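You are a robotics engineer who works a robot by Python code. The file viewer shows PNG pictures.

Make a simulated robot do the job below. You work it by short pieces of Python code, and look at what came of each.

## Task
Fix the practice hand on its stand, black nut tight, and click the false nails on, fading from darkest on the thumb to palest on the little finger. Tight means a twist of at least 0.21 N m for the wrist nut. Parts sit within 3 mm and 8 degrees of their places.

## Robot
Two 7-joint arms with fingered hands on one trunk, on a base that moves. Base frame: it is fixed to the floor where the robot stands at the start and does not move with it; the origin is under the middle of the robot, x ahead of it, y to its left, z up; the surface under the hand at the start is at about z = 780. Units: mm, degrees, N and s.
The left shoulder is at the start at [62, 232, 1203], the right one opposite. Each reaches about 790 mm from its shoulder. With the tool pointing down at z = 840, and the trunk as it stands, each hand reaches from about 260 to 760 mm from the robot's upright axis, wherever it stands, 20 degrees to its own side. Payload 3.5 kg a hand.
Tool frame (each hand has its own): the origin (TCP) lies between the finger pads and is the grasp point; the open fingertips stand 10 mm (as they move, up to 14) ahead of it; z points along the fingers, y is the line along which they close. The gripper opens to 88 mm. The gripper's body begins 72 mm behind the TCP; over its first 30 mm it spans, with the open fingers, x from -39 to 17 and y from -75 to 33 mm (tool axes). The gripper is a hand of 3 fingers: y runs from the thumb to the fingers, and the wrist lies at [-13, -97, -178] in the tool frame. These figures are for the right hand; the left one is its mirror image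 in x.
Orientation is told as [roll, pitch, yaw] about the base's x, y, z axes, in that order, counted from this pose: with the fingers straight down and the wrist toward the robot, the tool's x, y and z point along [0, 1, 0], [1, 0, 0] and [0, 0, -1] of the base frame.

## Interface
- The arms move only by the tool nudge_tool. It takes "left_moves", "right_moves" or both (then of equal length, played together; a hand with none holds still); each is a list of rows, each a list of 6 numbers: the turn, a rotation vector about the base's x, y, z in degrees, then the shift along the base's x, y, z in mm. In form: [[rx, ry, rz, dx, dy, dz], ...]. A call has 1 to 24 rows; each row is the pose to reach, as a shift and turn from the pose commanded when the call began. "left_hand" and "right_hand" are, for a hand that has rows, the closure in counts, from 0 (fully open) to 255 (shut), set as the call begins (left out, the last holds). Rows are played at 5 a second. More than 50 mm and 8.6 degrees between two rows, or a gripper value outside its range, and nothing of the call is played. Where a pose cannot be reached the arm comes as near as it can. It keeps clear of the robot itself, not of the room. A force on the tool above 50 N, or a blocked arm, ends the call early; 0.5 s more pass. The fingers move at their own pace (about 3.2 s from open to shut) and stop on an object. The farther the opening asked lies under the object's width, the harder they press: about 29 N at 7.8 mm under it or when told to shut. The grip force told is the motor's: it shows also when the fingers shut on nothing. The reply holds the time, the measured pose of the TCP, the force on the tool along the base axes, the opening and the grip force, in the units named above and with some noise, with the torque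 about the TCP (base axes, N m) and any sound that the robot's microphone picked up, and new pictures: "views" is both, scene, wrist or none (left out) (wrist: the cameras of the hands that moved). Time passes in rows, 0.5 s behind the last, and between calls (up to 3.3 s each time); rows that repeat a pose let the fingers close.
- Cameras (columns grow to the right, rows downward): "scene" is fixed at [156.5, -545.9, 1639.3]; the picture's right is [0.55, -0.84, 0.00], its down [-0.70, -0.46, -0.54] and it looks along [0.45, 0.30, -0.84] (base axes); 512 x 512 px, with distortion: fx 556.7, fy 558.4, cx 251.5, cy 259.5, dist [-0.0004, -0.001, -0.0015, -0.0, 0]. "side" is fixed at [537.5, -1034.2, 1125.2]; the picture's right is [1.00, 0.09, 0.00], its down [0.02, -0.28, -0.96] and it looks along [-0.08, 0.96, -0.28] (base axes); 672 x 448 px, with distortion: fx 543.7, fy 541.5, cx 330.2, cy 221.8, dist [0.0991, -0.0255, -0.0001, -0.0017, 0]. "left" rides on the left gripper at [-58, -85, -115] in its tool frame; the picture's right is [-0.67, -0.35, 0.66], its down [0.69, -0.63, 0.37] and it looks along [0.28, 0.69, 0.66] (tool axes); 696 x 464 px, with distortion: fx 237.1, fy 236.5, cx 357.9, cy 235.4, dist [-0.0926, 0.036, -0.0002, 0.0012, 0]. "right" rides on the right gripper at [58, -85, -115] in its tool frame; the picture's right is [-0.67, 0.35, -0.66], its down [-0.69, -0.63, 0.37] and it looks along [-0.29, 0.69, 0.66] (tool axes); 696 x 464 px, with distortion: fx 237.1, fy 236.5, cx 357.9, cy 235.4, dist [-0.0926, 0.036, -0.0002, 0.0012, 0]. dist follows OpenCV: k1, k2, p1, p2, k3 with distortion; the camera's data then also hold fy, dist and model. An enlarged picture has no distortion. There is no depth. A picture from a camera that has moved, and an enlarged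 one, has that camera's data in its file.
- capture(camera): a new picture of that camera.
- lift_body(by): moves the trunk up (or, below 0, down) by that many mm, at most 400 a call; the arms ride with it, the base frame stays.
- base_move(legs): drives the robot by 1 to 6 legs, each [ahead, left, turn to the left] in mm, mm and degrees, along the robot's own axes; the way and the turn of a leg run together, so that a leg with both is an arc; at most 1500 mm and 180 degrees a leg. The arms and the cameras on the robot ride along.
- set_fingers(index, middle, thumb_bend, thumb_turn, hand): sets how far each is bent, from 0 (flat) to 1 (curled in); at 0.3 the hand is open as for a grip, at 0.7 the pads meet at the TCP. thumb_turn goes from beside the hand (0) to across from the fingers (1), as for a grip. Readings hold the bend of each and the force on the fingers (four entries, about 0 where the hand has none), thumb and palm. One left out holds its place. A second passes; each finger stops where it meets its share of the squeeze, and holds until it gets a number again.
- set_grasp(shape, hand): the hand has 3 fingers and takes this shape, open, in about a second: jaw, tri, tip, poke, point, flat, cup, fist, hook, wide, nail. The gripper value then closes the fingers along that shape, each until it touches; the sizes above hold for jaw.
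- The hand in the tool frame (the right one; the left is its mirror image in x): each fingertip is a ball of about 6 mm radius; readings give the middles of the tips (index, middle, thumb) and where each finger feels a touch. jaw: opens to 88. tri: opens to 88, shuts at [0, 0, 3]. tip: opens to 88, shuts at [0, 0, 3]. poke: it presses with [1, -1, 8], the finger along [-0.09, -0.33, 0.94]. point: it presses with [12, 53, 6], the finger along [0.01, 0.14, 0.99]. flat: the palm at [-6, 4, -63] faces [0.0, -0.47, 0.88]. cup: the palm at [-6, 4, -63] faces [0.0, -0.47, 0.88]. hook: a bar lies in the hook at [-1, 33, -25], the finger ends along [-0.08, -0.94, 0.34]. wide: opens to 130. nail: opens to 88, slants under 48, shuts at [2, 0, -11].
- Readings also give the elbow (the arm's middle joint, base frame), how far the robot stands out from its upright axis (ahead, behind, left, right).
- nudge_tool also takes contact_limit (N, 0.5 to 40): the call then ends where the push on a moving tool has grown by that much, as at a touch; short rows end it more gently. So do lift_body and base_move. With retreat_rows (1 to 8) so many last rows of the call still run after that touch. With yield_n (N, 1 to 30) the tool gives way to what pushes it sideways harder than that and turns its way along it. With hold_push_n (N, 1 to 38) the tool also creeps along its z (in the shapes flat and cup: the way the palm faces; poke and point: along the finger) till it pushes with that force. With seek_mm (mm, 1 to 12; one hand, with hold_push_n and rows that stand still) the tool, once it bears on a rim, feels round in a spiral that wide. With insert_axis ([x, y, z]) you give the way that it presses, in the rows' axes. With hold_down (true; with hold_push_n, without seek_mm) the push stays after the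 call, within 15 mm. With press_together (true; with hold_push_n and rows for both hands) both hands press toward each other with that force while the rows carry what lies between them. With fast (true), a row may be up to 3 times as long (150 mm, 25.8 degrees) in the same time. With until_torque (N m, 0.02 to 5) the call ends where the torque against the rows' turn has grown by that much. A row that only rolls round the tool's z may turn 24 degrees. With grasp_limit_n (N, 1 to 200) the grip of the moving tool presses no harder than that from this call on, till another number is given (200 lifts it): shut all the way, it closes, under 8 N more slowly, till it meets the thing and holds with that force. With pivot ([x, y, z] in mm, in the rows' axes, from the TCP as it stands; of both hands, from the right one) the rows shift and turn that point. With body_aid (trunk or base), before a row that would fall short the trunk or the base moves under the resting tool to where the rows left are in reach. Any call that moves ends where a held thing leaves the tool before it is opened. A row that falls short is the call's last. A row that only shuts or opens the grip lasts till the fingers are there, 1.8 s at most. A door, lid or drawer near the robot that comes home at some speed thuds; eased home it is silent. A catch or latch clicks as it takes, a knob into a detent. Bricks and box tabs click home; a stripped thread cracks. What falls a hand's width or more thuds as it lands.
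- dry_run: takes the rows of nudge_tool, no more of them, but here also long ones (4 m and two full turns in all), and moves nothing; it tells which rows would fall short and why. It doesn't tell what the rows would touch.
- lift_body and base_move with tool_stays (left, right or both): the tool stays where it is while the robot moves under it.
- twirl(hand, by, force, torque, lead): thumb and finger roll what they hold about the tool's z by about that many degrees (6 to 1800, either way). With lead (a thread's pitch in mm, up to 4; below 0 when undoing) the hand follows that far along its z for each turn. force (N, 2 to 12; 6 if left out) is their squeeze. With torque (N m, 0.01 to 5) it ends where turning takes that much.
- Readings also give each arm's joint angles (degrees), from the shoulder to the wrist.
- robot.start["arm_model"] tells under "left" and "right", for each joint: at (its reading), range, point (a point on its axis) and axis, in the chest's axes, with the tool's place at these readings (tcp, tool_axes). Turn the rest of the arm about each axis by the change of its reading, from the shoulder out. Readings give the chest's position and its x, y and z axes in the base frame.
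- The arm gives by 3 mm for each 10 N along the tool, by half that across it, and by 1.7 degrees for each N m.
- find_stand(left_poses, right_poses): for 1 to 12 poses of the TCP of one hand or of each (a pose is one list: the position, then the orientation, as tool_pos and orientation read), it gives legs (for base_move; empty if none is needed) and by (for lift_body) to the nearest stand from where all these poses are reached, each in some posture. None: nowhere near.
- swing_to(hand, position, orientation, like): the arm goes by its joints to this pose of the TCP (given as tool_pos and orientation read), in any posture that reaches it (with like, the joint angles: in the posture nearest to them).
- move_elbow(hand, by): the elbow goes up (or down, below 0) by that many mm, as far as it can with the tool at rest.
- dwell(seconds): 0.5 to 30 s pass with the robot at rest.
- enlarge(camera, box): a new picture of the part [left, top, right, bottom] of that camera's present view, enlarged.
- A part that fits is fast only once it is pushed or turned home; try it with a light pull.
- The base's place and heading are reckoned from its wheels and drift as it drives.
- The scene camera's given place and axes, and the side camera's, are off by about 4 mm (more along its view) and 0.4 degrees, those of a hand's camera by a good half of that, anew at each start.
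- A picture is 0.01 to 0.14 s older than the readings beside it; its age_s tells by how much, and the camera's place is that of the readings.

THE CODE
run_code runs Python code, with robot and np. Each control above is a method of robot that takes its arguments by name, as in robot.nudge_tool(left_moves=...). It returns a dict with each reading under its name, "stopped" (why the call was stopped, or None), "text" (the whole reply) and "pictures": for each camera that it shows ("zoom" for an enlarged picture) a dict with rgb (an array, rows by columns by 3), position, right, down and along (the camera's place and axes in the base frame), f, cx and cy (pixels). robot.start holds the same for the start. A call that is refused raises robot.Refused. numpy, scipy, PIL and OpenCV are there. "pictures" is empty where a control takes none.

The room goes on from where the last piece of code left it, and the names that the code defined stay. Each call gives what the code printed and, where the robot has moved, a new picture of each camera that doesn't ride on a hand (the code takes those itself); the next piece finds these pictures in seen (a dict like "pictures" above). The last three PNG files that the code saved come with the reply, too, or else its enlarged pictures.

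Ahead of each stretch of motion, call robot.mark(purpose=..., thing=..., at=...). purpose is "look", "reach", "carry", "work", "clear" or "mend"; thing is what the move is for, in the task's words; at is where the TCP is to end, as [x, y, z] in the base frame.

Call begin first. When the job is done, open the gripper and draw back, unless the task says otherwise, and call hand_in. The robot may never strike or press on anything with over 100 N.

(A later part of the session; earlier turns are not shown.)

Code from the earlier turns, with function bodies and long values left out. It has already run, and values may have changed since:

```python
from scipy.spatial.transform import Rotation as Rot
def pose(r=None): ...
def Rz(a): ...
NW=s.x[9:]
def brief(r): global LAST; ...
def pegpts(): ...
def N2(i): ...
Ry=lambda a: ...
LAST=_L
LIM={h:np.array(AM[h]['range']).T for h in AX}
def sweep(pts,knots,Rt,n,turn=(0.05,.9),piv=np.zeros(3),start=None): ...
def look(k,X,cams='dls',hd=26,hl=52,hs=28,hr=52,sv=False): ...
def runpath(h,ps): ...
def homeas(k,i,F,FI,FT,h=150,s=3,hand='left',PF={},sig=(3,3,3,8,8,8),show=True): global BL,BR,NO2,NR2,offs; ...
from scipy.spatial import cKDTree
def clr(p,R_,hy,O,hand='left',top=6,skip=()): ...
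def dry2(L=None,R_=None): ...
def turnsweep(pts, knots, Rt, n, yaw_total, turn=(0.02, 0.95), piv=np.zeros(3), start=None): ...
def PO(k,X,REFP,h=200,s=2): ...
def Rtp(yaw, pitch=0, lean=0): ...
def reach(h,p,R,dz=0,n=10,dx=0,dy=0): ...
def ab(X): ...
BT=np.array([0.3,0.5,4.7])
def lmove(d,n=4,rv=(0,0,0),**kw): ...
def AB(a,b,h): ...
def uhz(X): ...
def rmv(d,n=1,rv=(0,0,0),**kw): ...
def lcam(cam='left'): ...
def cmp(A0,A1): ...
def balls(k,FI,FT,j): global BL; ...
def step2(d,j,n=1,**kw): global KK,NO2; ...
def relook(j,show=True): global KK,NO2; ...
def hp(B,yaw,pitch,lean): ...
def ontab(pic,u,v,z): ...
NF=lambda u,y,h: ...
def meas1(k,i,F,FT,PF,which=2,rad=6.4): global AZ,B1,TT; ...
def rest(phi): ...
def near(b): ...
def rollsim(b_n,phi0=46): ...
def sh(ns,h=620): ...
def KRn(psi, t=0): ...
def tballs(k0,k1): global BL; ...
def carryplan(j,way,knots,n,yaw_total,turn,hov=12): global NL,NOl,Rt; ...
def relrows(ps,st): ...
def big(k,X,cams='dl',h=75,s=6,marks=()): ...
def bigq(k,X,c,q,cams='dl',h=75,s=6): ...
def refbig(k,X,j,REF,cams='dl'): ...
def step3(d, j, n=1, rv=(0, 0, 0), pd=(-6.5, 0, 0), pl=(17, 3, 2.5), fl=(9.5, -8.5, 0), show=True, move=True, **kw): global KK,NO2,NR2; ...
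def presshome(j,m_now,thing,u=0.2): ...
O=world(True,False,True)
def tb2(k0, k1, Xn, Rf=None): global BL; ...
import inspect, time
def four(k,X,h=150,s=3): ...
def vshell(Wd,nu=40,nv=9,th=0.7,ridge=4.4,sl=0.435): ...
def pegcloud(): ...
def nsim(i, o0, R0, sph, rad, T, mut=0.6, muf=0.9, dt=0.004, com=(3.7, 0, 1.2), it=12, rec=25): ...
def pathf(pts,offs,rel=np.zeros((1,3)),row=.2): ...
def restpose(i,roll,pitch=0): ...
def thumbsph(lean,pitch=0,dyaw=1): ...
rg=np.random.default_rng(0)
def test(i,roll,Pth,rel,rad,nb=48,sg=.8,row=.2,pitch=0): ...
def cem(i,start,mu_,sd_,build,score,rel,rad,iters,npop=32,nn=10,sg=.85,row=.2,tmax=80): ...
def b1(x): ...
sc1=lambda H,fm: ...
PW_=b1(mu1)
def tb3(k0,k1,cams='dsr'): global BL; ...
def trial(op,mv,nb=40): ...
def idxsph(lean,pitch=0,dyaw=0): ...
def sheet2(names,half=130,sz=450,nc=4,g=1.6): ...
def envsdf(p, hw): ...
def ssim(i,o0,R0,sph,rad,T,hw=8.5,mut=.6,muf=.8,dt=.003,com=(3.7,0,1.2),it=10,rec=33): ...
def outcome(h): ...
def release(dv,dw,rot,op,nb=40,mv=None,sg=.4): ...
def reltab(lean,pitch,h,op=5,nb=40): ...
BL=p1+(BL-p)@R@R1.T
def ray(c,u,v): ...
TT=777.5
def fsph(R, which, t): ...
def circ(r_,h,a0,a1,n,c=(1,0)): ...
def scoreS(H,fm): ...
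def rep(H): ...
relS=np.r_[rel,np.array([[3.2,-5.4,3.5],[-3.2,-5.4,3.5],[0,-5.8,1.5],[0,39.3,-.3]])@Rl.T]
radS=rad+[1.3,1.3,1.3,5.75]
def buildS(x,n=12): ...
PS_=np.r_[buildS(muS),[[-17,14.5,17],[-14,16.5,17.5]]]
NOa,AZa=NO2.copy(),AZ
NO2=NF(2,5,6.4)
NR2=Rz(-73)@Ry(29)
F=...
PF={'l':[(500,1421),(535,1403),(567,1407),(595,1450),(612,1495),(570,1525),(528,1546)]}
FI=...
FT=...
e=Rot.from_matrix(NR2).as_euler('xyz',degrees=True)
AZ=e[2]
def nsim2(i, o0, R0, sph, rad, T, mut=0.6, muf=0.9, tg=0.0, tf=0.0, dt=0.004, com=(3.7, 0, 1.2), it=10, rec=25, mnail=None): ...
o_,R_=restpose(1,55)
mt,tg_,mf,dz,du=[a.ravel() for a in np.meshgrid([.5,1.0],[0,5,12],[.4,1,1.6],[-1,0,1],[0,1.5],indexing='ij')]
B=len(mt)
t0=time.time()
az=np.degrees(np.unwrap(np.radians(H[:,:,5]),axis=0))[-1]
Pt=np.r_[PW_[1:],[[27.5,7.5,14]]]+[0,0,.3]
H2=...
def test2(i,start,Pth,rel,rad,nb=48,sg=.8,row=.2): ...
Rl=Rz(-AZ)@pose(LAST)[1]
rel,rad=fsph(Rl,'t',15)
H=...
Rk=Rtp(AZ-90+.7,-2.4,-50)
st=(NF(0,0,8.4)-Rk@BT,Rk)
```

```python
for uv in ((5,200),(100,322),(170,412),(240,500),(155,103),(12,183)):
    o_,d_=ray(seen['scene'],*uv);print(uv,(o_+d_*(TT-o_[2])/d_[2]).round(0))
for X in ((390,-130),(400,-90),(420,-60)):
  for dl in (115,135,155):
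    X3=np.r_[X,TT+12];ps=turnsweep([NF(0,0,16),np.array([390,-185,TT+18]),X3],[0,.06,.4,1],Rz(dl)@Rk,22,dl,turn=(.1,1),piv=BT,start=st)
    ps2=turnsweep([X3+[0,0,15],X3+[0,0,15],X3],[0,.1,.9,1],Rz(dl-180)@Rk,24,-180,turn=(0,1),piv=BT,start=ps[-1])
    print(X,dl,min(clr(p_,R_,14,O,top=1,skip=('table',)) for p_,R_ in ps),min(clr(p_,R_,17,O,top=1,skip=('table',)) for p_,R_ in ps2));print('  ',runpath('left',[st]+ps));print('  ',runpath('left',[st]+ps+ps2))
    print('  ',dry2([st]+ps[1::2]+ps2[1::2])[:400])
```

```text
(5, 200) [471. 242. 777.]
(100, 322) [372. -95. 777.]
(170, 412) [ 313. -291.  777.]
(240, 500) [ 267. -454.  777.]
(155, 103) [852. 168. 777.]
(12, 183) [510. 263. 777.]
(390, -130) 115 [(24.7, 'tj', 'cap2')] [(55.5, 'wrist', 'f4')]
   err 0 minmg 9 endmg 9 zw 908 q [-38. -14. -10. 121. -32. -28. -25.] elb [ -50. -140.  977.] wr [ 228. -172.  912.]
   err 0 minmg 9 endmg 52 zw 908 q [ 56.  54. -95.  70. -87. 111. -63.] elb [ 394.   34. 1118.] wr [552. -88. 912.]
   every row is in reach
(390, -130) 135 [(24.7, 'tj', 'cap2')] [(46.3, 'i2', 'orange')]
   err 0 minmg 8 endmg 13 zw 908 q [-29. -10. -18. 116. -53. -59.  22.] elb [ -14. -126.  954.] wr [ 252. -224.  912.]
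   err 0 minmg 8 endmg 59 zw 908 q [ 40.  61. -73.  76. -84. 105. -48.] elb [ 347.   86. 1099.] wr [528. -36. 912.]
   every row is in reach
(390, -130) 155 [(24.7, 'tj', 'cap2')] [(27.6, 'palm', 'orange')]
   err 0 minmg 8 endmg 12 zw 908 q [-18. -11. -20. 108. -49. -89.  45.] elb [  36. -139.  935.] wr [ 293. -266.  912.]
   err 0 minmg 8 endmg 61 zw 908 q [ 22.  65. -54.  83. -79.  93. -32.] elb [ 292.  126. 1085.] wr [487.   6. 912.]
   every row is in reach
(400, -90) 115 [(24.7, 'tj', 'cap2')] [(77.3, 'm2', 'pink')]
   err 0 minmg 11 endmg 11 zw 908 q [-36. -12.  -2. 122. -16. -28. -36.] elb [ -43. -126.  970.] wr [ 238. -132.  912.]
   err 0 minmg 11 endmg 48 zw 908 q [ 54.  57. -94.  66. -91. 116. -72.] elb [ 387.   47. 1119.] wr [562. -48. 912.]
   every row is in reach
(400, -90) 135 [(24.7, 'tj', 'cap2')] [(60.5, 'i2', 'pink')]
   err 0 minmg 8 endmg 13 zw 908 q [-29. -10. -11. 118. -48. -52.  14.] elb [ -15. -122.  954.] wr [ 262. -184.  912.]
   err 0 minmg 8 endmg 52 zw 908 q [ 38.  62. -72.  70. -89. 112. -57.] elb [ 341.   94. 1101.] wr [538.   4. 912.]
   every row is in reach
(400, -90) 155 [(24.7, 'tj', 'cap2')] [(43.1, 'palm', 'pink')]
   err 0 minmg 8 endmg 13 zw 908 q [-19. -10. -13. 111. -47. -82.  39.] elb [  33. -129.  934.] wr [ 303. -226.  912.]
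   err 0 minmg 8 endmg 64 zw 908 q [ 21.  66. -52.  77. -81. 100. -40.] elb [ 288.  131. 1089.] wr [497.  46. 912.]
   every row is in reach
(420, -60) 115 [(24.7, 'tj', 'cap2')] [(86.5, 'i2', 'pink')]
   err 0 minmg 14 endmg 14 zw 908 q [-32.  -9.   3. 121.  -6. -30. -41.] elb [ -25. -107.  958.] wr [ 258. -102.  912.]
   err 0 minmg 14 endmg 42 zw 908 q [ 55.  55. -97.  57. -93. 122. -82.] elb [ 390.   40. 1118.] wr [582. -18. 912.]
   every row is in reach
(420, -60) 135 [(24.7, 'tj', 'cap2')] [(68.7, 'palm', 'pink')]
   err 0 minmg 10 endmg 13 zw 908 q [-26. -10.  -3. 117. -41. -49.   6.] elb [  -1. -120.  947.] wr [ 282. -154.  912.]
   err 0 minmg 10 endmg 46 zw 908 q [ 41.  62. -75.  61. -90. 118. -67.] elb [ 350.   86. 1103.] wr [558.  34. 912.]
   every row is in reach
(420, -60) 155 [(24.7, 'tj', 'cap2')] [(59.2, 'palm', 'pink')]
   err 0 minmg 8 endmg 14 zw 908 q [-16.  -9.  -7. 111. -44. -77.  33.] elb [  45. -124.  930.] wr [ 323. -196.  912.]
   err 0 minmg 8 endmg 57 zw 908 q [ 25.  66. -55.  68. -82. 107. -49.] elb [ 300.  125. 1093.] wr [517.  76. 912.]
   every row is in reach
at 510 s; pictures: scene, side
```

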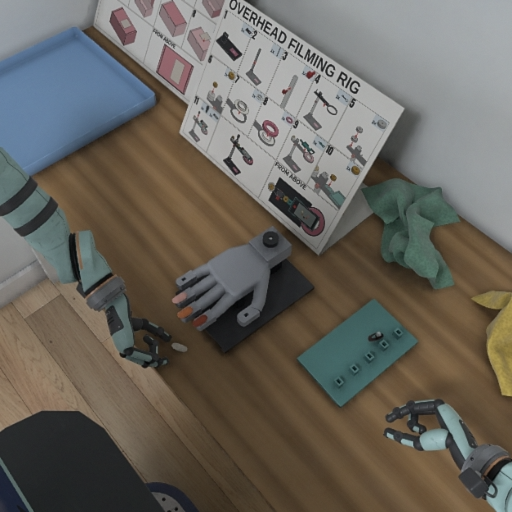

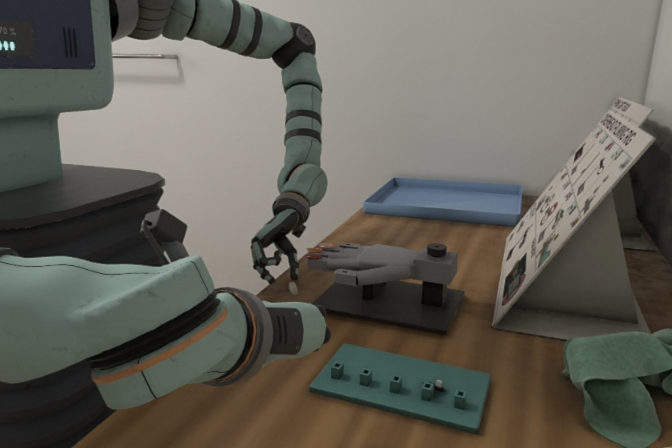

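```python
edge=lambda X:(np.array(X[:2])-[372,-95])@np.array([196,-59])/np.hypot(196,59)
print(edge(NO2))
for X in ((412,-150),(418,-140),(425,-125),(435,-100),(450,-70),(360,-440),(375,-490)):
  for dl in (105,120,135):
    X3=np.r_[X,TT+8.5];Ra=Rz(dl)@Rk;Rb=Rz(dl-180)@Rk
    print(X,round(edge(X)),dl,clr(X3-Ra@BT,Ra,17,O,top=1,skip=('table',)),clr(X3-Rb@BT,Rb,17,O,top=1,skip=('table',)),[a.split(' el')[0] for a in reach('left',X3-Ra@BT,Ra,n=2)],[a.split(' el')[0] for a in reach('left',X3-Rb@BT,Rb,n=2)])
print(LIM['left'])
```

```text
74.14226956561401
(412, -150) 54 105 [(36.0, 'mj', 'cap3')] [(25.8, 'wrist', 'phand')] ['q[30, 54, -93, 122, 110, 109, -160] mg12'] ['q[76, 37, -136, 59, -56, 104, -80] mg11', 'q[45, 43, -66, 59, 161, -144, -150] mg3']
(412, -150) 54 120 [(24.9, 'm2', 'orange')] [(40.1, 'thenar', 'cap4')] ['q[-25, 4, -23, 117, -41, -58, 17] mg27'] ['q[73, 44, -132, 63, -48, 98, -72] mg15']
(412, -150) 54 135 [(14.3, 'palm', 'orange')] [(52.2, 'tm', 'cap4')] ['q[-19, -1, -24, 111, -44, -75, 32] mg22'] ['q[70, 51, -128, 69, -39, 90, -64] mg19', 'q[36, 54, -62, 69, -97, 115, -50] mg49']
(418, -140) 57 105 [(37.5, 'm2', 'cap3')] [(33.8, 'thenar', 'f4')] ['q[35, 56, -100, 122, 112, 110, -155] mg17', 'q[-30, 4, -14, 120, -24, -36, -15] mg24'] ['q[75, 37, -136, 57, -57, 106, -83] mg11']
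(418, -140) 57 120 [(27.4, 'm2', 'orange')] [(46.6, 'tm', 'cap4')] ['q[-25, 4, -21, 117, -40, -56, 15] mg27', 'q[8, 44, -64, 118, -3, -109, 76] mg26'] ['q[73, 44, -132, 61, -49, 101, -74] mg15', 'q[72, -1, 132, 61, -56, -136, 145] mg15']
(418, -140) 57 135 [(15.9, 'palm', 'orange')] [(56.6, 'tj', 'cap4')] ['q[-19, -1, -23, 112, -43, -73, 31] mg22', 'q[-15, 9, -29, 112, 96, 85, 171] mg1'] ['q[70, 51, -128, 66, -40, 92, -66] mg19']
(425, -125) 59 105 [(39.9, 'm2', 'pink')] [(46.6, 'thenar', 'f4')] ['q[34, 59, -98, 122, 113, 106, -153] mg19'] ['q[74, 38, -137, 54, -59, 108, -86] mg10']
(425, -125) 59 120 [(28.4, 'm2', 'pink')] [(58.4, 'tj', 'cap4')] ['q[35, 52, -94, 119, 113, 126, -160] mg12'] ['q[72, 45, -133, 58, -50, 104, -78] mg14', 'q[34, 43, -43, 58, 162, -155, -135] mg2']
(425, -125) 59 135 [(17.9, 'palm', 'pink')] [(63.9, 'tnail', 'base')] ['q[-19, 0, -20, 112, -42, -71, 28] mg23'] ['q[69, 52, -129, 63, -41, 96, -69] mg18']
(435, -100) 62 105 [(50.2, 'm2', 'pink')] [(68.8, 'tm', 'f4')] ['q[36, 63, -101, 121, 115, 102, -147] mg23', 'q[25, 63, -87, 121, -8, -95, 86] mg23'] ['q[73, 39, -137, 50, -61, 112, -91] mg10', 'q[46, 44, -67, 50, 163, -150, -155] mg1']
(435, -100) 62 120 [(38.7, 'palm', 'pink')] [(76.2, 'tj', 'f4')] ['q[32, 57, -91, 119, 116, 118, -156] mg16', 'q[-18, 25, -27, 118, -27, -69, 33] mg26'] ['q[70, 45, -134, 52, -53, 109, -83] mg13']
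(435, -100) 62 135 [(25.7, 'palm', 'pink')] [(81.2, 'tnail', 'base')] ['q[-19, 1, -15, 113, -39, -67, 24] mg24'] ['q[68, 52, -129, 58, -44, 101, -74] mg18', 'q[70, 50, -136, 58, -156, -101, 165] mg7']
(450, -70) 67 105 [(68.3, 'palm', 'pink')] [(94.6, 'tj', 'f4')] ['q[33, 68, -97, 120, 117, 93, -142] mg24', 'q[-26, -8, 9, 118, 22, -33, -69] mg15'] ['q[70, 38, -139, 41, -65, 120, -101] mg8']
(450, -70) 67 120 [(55.3, 'palm', 'pink')] [(101.4, 'tj', 'f4')] ['q[28, 62, -86, 119, 119, 108, -152] mg20'] ['q[67, 44, -135, 43, -57, 117, -93] mg12']
(450, -70) 67 135 [(44.2, 'palm', 'cap4')] [(105.5, 'tnail', 'f4')] ['q[34, 56, -88, 115, 121, 128, -156] mg16'] ['q[65, 51, -130, 48, -47, 111, -82] mg17']
(360, -440) 88 105 [(109.8, 'inail', 'tray')] [(10.8, 'cam', 'tray')] ['q[1, -12, -57, 83, -42, -86, 42] mg11'] ['q[70, -8, -133, 12, -54, 127, -73] mg10', 'q[68, -7, -112, 12, -163, -129, -159] mg1']
(360, -440) 88 120 [(107.1, 'm2', 'tray')] [(25.3, 'cam', 'tray')] ['q[8, -19, -55, 71, -36, -104, 61] mg4'] ['q[77, 8, -126, 44, -32, 94, -49] mg21', 'q[53, 10, -64, 44, -109, 116, -38] mg33']
(360, -440) 88 135 [(101.6, 'i2', 'tray')] [(0.7, 'cam', 'f0')] ['q[23, -22, -58, 57, -7, -129, 90] mg1'] ['q[77, 17, -123, 61, -20, 71, -37] mg24', 'q[85, 10, -142, 61, -135, -74, 171] mg1']
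(375, -490) 117 105 [(82.8, 'inail', 'tray')] [(7.4, 'cam', 'post1')] ['q[15, -17, -59, 69, -33, -93, 51] mg6'] []
(375, -490) 117 120 [(80.6, 'inail', 'tray')] [(10.8, 'cam', 'tray')] ['q[30, -22, -65, 53, -7, -116, 79] mg1'] []
(375, -490) 117 135 [(78.6, 'i1', 'tray')] [(17.0, 'cam', 'tray')] [] ['q[76, 6, -123, 43, -21, 82, -37] mg24', 'q[75, 7, -120, 43, -158, -82, -169] mg3']
[[ -66.  -23. -147.    2. -164. -164. -172.]
 [ 170.  147.  147.  144.  164.  164.  172.]]
at 510 s; pictures: none, as the robot has not moved
```

```python
p,R=pose(LAST);err=BL.mean(0)-(p+R@BT);print(err)
Rk=Rtp(AZ-90+.7,-2.4,-50)
ps=sweep([NF(-9,-2.5,17.5)-err,NF(-3.5,.2,13.5)-err,NF(-.5,.4,10)-err],[0,.4,.72,1],Rk,6,piv=BT,start=(p,R))
print(min(clr(p_,R_,17,O,top=1,skip=('table',)) for p_,R_ in ps))
robot.mark(purpose='mend',thing='white false nail',at=ps[-1][0].round(1).tolist())
r=robot.nudge_tool(left_moves=relrows(ps,(p,R)),left_hand=200,grasp_limit_n=1.6);brief(r);print(r['chest position'])
NO=NF(3,0,7);look(233,NO,'dlsr');four(233,NO)
```

```text
[-2.13  3.11 -1.41]
[(25.5, 'tm', 'cap3')]
t: 511.2 | tool_pos: [409.9, -228.4, 791.0] | orientation: [50.1, -2.4, -152.7] | wrist_force: [-0.9, 0.2, 0.2] | ft_torque: [0.02, -0.01, 0.0] | finger_gap: 19.8 | gripper_force: 0.0 | finger forces: [0.1, 0.0, 0.0, 0.0, 0.0, 0.0] | fingertips: [[-0.3, 16.3, 3.4], [7.2, -2.6, -39.5], [-0.5, -16.3, 1.8]] | joint angles: [61.5, 63.9, -115.7, 96.9, 4.1, 40.8, -44.7]
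[30.7, -318.3, 1221.2]
at 511 s; pictures: scene, side, v413.png
```

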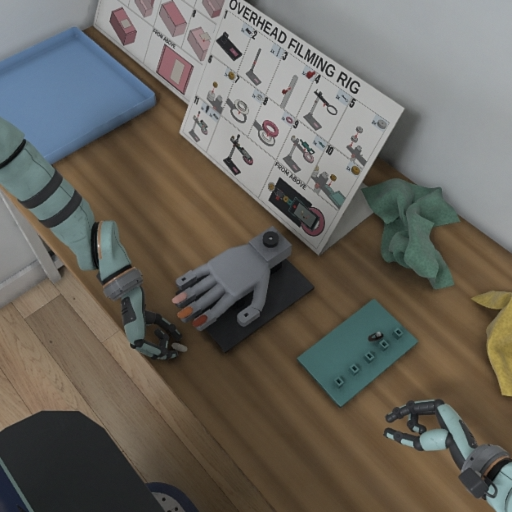

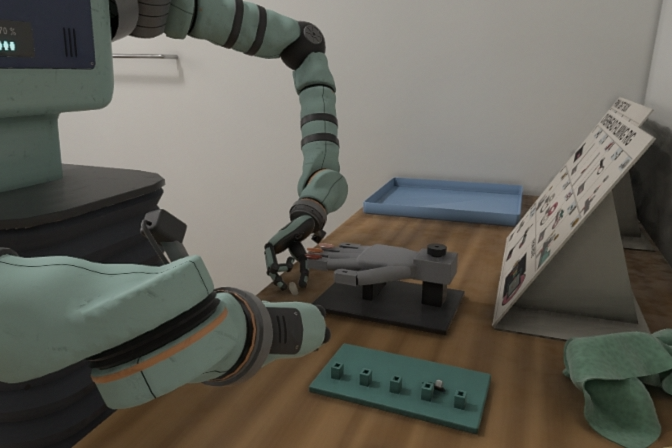

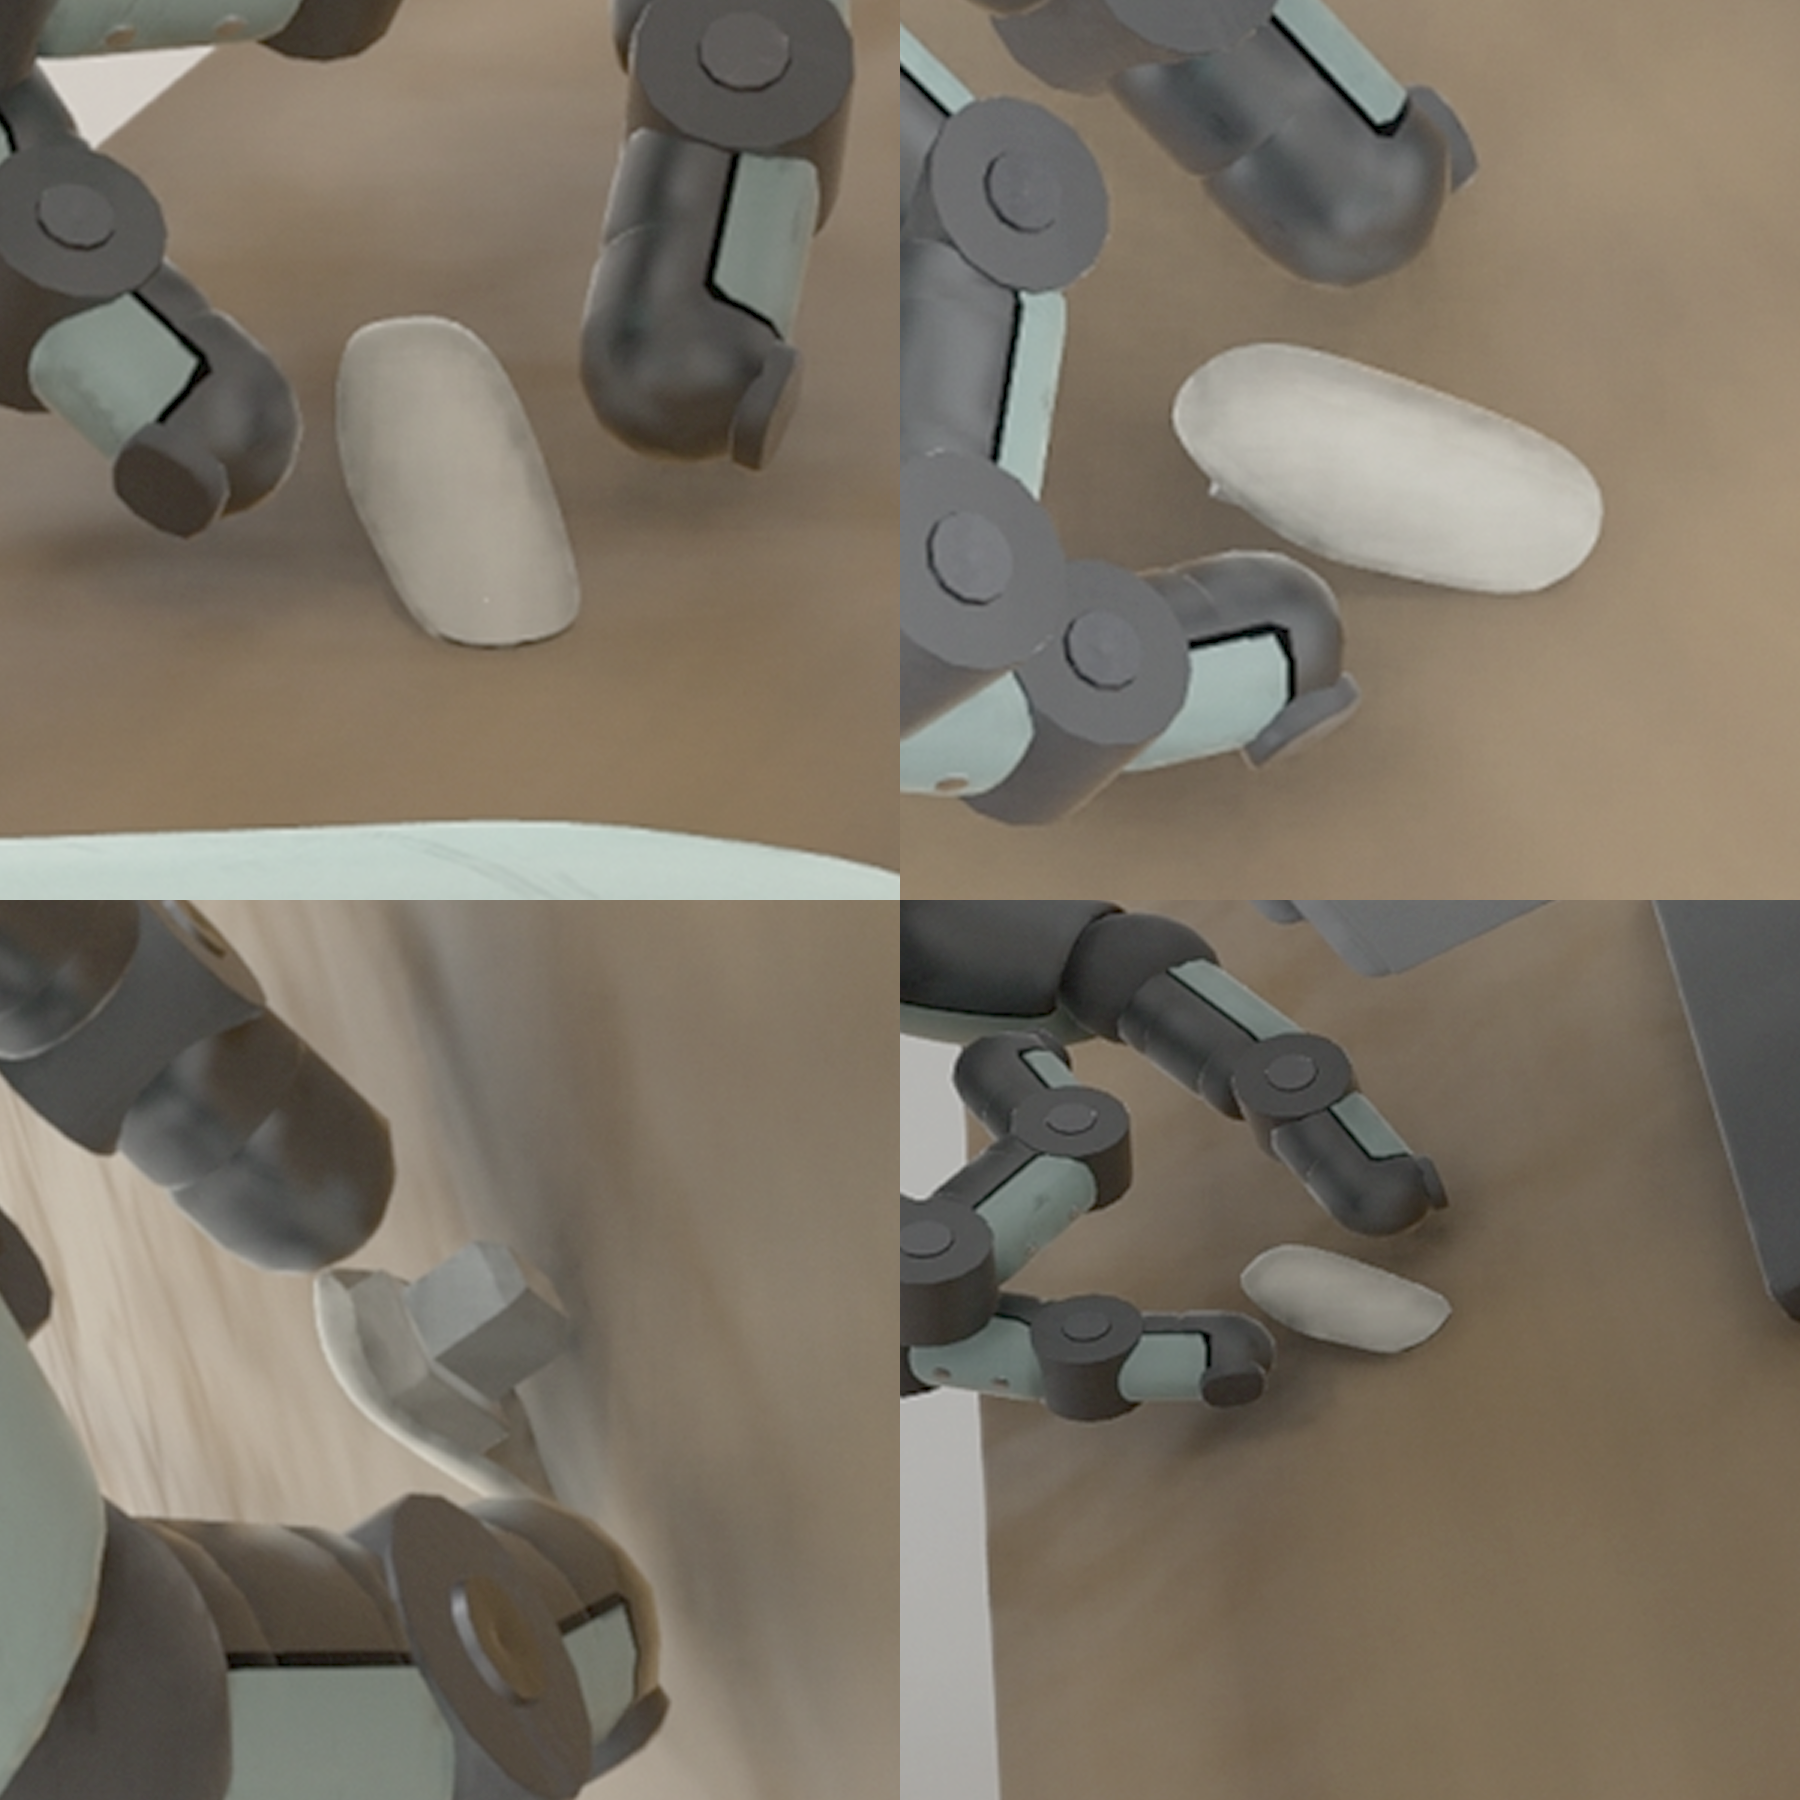

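```python
F={'d':[(420,316),(370,323),(345,345),(335,410),(350,490),(390,570),(432,634),(490,646),(555,635),(580,600),(561,505),(521,400),(476,335)],
's':[(1172,415),(1194,374),(1240,346),(1290,345),(1400,379),(1520,426),(1585,470),(1602,512),(1588,550),(1530,591),(1440,585),(1330,558),(1260,520),(1194,461)],
'r':[(1241,1280),(1260,1254),(1300,1245),(1365,1263),(1425,1286),(1451,1310),(1425,1340),(1385,1353),(1315,1338),(1265,1312)],'l':[(316,1280),(318,1335),(345,1395),(400,1443),(460,1483)]}
PF={'l':[(440,1265),(473,1243),(505,1244),(545,1290),(570,1325),(565,1352),(525,1381),(492,1399)]}
FI={'d':[(262,350),(290,388),(301,430),(292,472),(262,503),(235,514)],'s':[(1220,555),(1265,551),(1305,569),(1335,605),(1344,650)],'l':[(385,1125),(396,1170),(382,1225),(345,1262),(295,1271),(245,1252)],'r':[(1245,1316),(1268,1333),(1275,1357)]}
FT={'d':[(581,355),(590,400),(618,440),(660,459),(705,459),(728,452)],'s':[(1275,260),(1320,282),(1365,283),(1410,257),(1440,210),(1447,165)],'l':[(510,1497),(560,1508),(610,1538),(648,1585),(661,1645)],'r':[(1345,1224),(1380,1235),(1410,1227),(1428,1205)]}
homeas(233,1,F,FI,FT,PF=PF);e=Rot.from_matrix(NR2).as_euler('xyz',degrees=True);AZ=e[2];TT=(NO2+pegpts()@NR2.T)[:,2].min();print(NO2,e,TT);print((BL-NF(0,0,0))@Rz(AZ))
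```

```text
nail [-0.03  0.09 -0.22  1.89  0.13  0.5 ] peg tip [-0.05  0.29 -6.22] cost 14.1 {'d233_n': [-1.0, 1.2], 's233_n': [0.8, 1.4], 'r233_n': [-7.2, -19.1], 'l233_n': [-6.1, 12.4]}
(np.float64(5.66), np.float64(0.37)) (np.float64(6.41), np.float64(0.37)) 
balls in nail [[ -1.82 -14.17   2.98]
 [ -1.71  16.92   1.76]] 
read [[  0.71 -15.33   5.01]
 [ -0.17  17.24   3.09]]
balls in tool [[ -2.31  15.07   3.75]
 [ -1.71 -16.03   3.05]]
nail in left tool [-4.08  0.7   5.62] [-113.8     5.55  137.68]
nail in right tool [114.96  85.03 339.37] [90.87 24.01 37.48]
[ 408.92 -229.46  783.75] [  1.5   29.04 -62.83] 777.31416166573
[[ -0.32 -14.24   9.6 ]
 [ -0.42  16.87   9.19]]
at 511 s; pictures: v414.png
```

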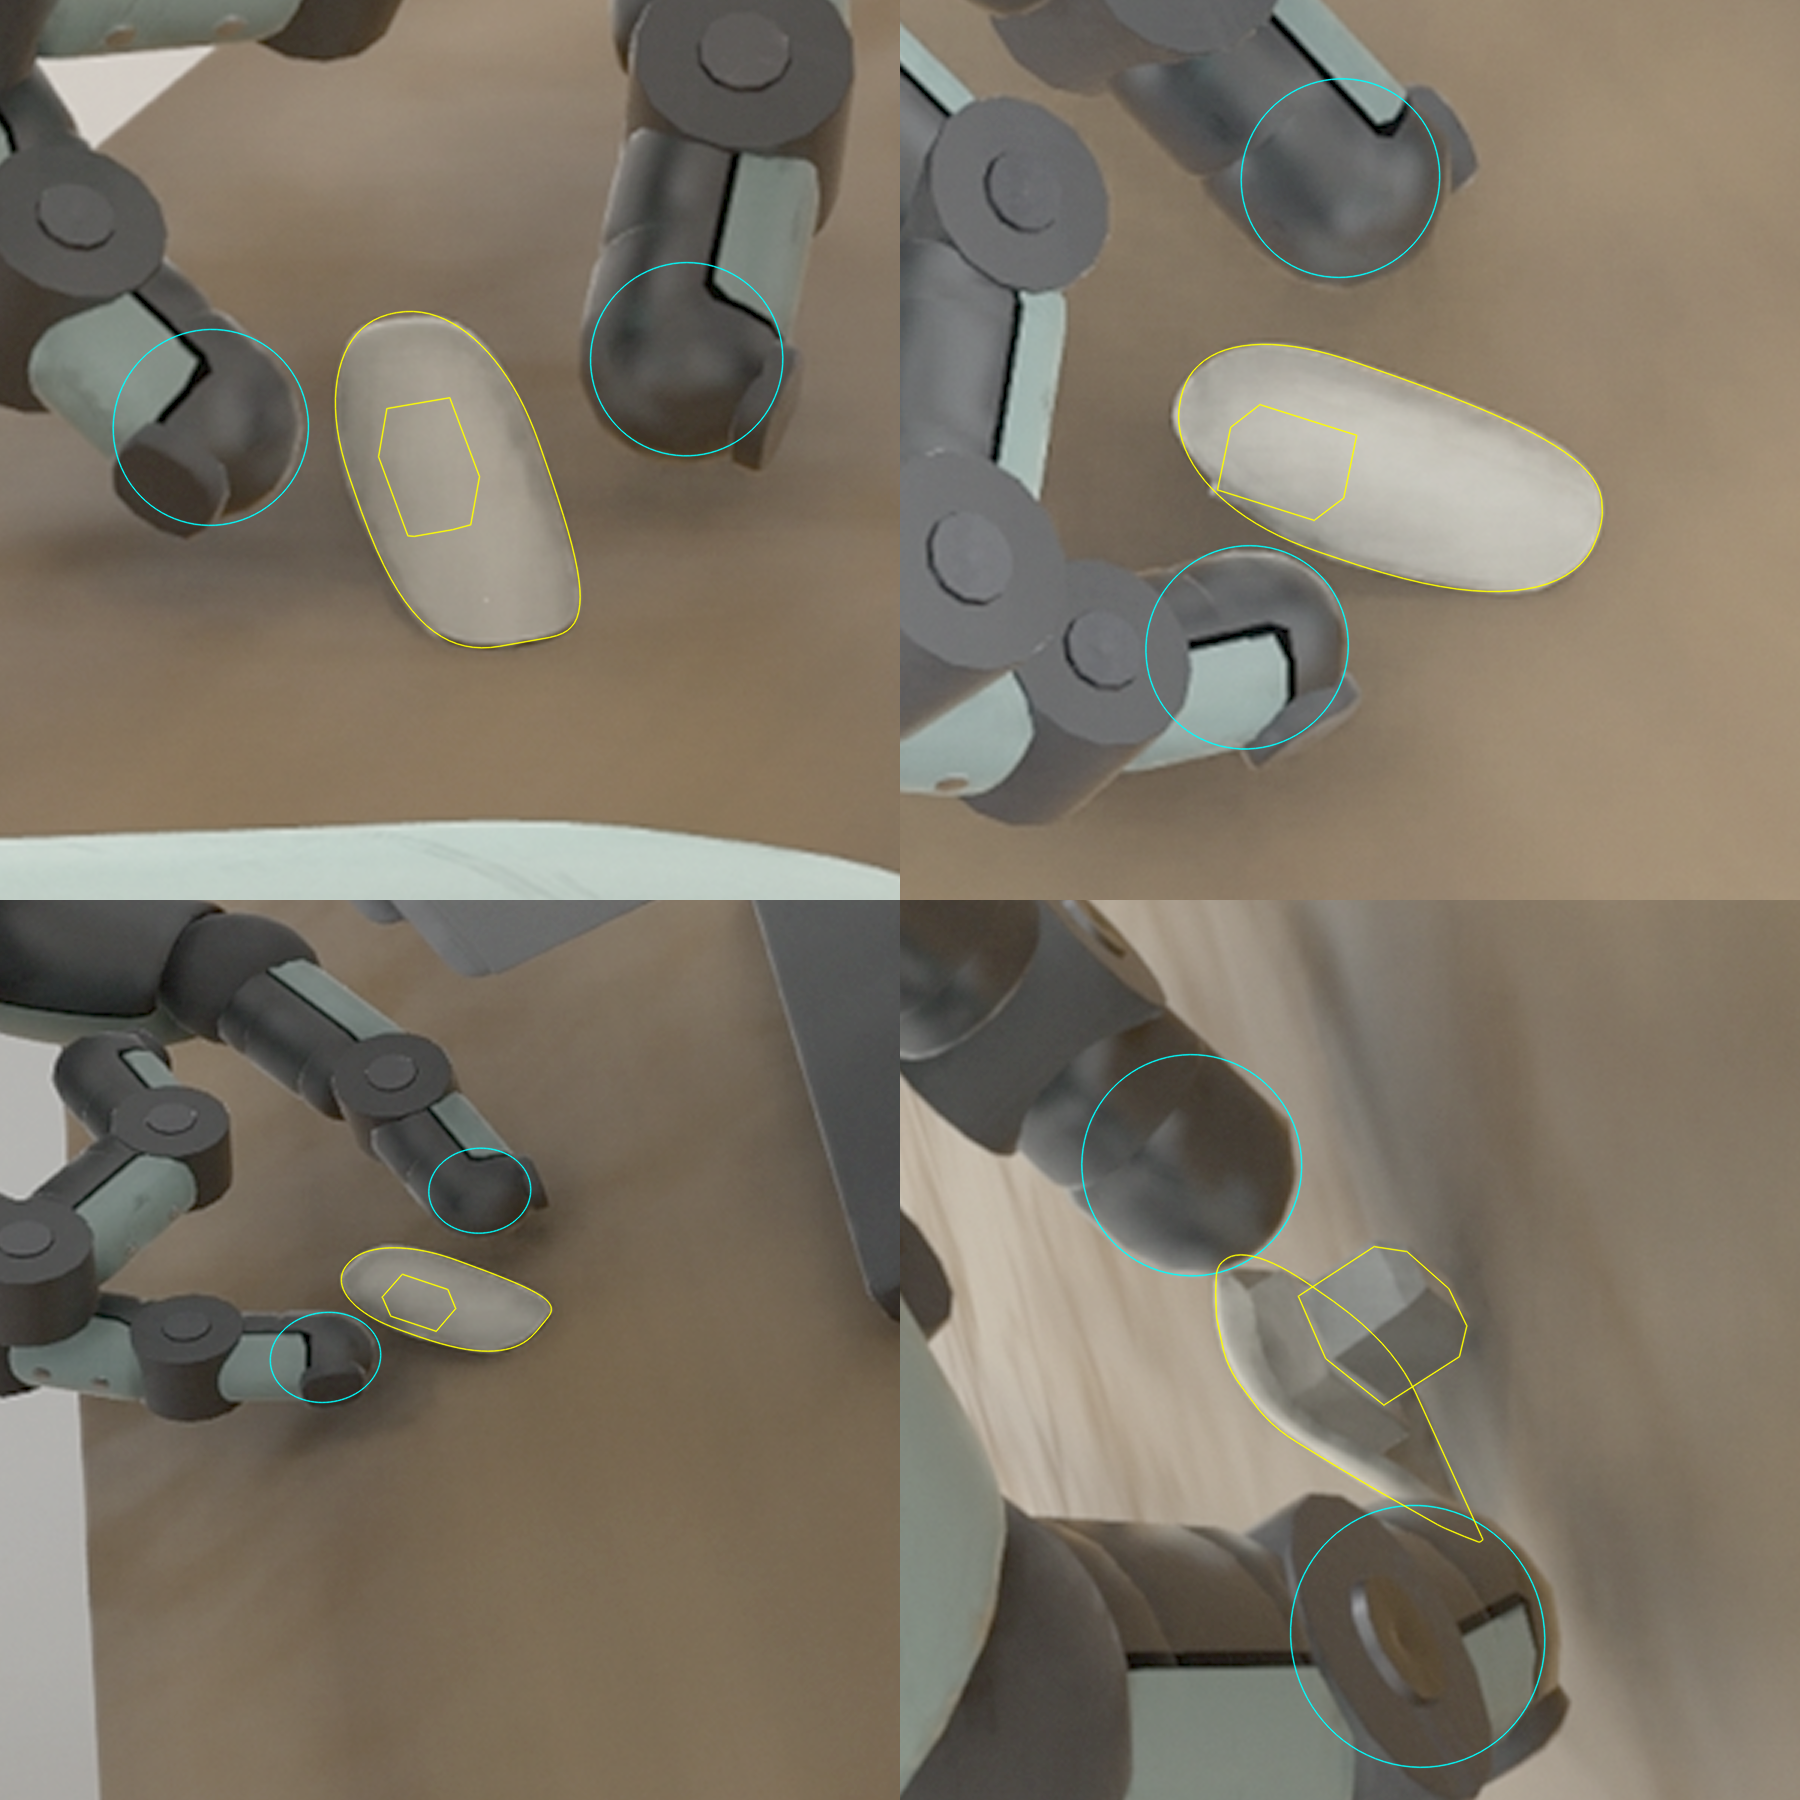

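```python
r=lmove(Rz(AZ)@[.6,-.95,-1.0],2,left_hand=213,grasp_limit_n=1.6);print(r['chest position'])
look(234,NO,'dlsr');tb3(233,234,'ds');four(234,NO)
```

```text
t: 512.1 | tool_pos: [408.6, -229.6, 790.4] | orientation: [50.1, -2.4, -152.7] | wrist_force: [1.3, -0.5, -0.3] | ft_torque: [-0.03, -0.01, -0.04] | finger_gap: 13.8 | gripper_force: 0.0 | finger forces: [0.0, 0.1, 0.0, 0.0, 0.0, 0.1] | fingertips: [[-1.0, 12.6, 3.0], [7.8, -3.8, -40.6], [-0.6, -12.4, 1.9]] | joint angles: [61.2, 63.7, -115.5, 97.0, 4.3, 40.4, -44.7]
[30.8, -318.4, 1221.2]
[('d', [6.1, 7.3], 0.98), ('s', [5.3, -1.6], 0.99)] shift [ 0.64  0.95 -1.35] res 0.08
[('d', [-20.0, 8.6], 0.97), ('s', [0.1, 23.6], 0.98)] shift [ 0.72 -4.28 -0.8 ] res 0.16
nail [[ -0.61 -13.25   2.09]
 [ -0.69  12.63   1.53]] 
NF [[  0.32 -13.3    8.25]
 [  0.3   12.59   8.39]]
at 512 s; pictures: scene, side, v415.png
```

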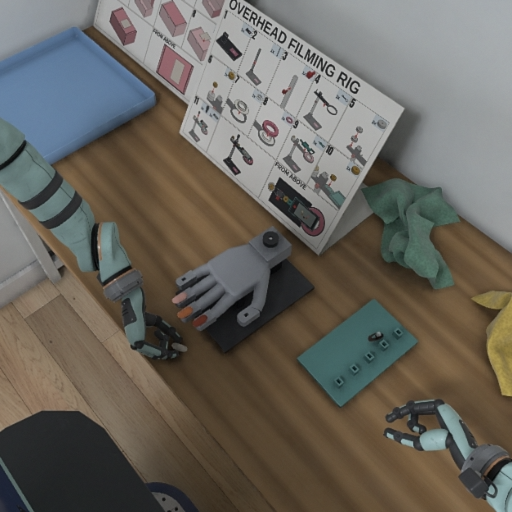

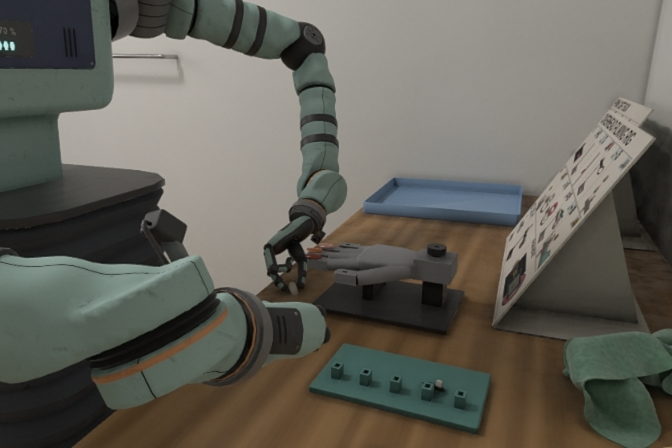

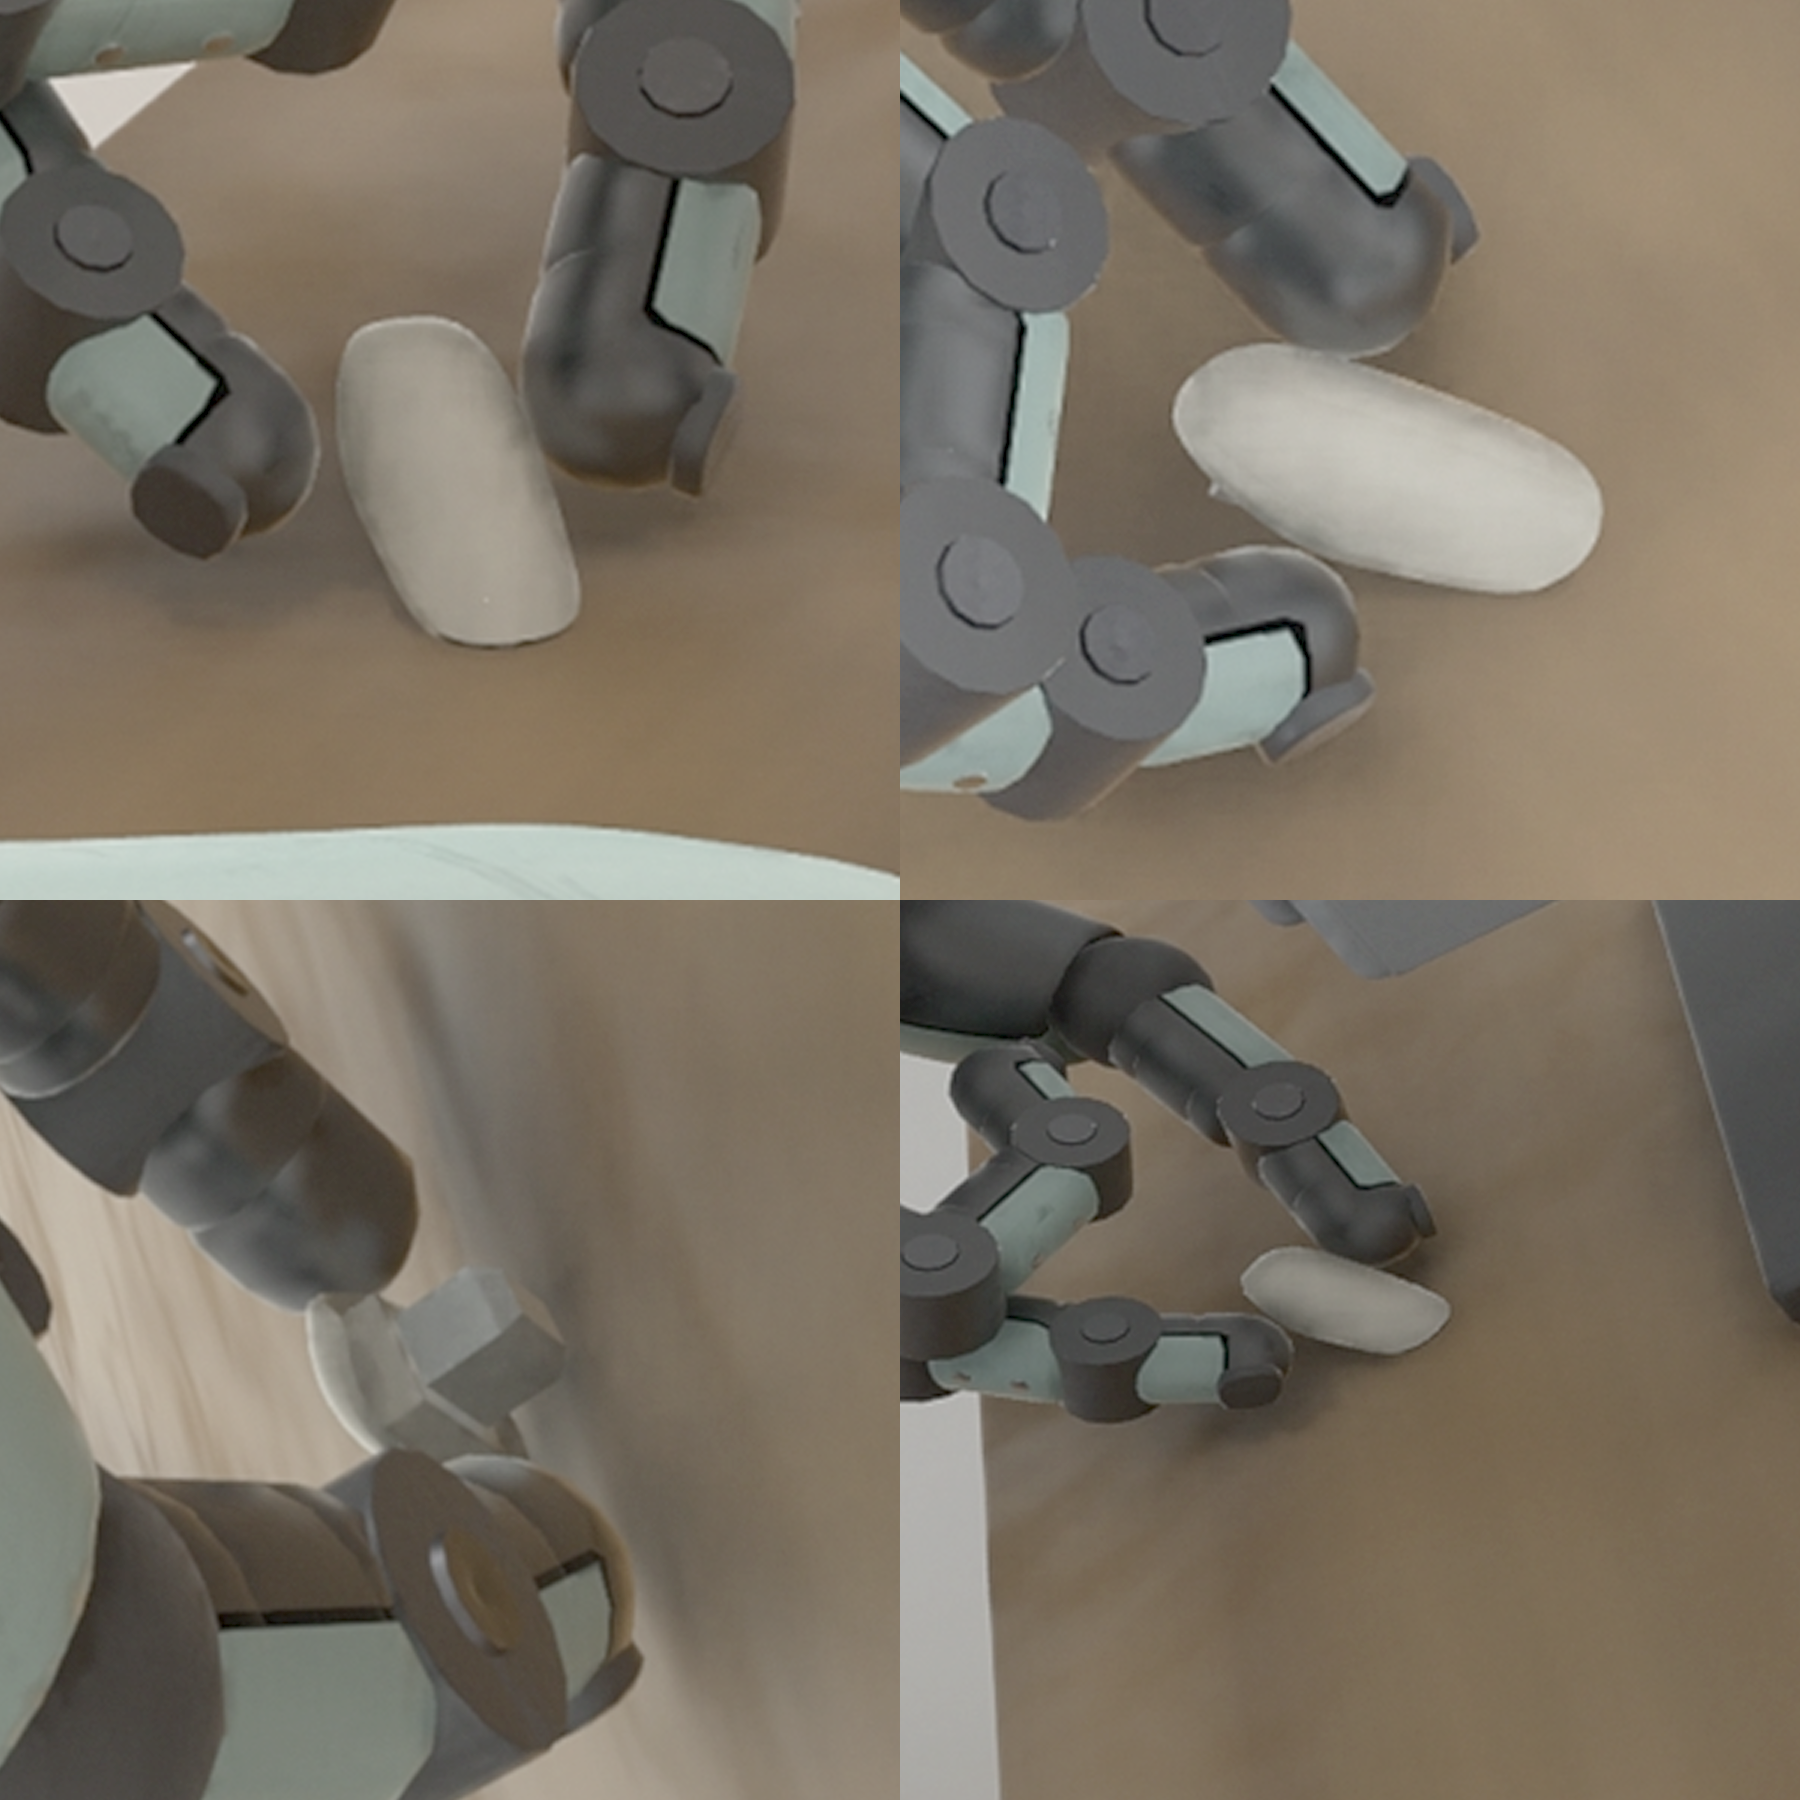

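```python
r=lmove(Rz(AZ)@[0,.5,0],1,left_hand=225,grasp_limit_n=1.6);print(r['chest position'])
look(235,NO,'dlsr');tb3(234,235,'ds');four(235,NO)
```

```text
t: 513.0 | tool_pos: [410.0, -229.5, 790.1] | orientation: [50.1, -2.4, -152.7] | wrist_force: [0.2, 0.8, 0.2] | ft_torque: [0.0, -0.01, 0.02] | finger_gap: 9.2 | gripper_force: 1.8 | finger forces: [0.3, 0.0, 0.0, 0.0, 0.4, 0.0] | fingertips: [[0.5, 11.5, 3.2], [8.2, -2.5, -40.0], [-0.2, -11.7, 2.9]] | touch: [[-0.5, 6.1, 4.0], -, [-0.5, -5.8, 2.6]] | joint angles: [61.3, 63.6, -115.5, 96.7, 4.2, 40.6, -44.7]
[30.8, -318.3, 1221.2]
[('d', [14.3, 1.0], 0.98), ('s', [6.6, -12.3], 0.99)] shift [ 0.69  2.57 -0.33] res 0.2
[('d', [1.2, 4.7], 0.97), ('s', [3.6, 2.9], 0.97)] shift [ 0.63 -0.09 -0.73] res 0.43
nail [[  0.15 -10.68   2.06]
 [  0.22  12.54   1.2 ]] 
NF [[  1.   -10.73   7.92]
 [  0.93  12.5    7.66]]
at 513 s; pictures: scene, side, v416.png
```

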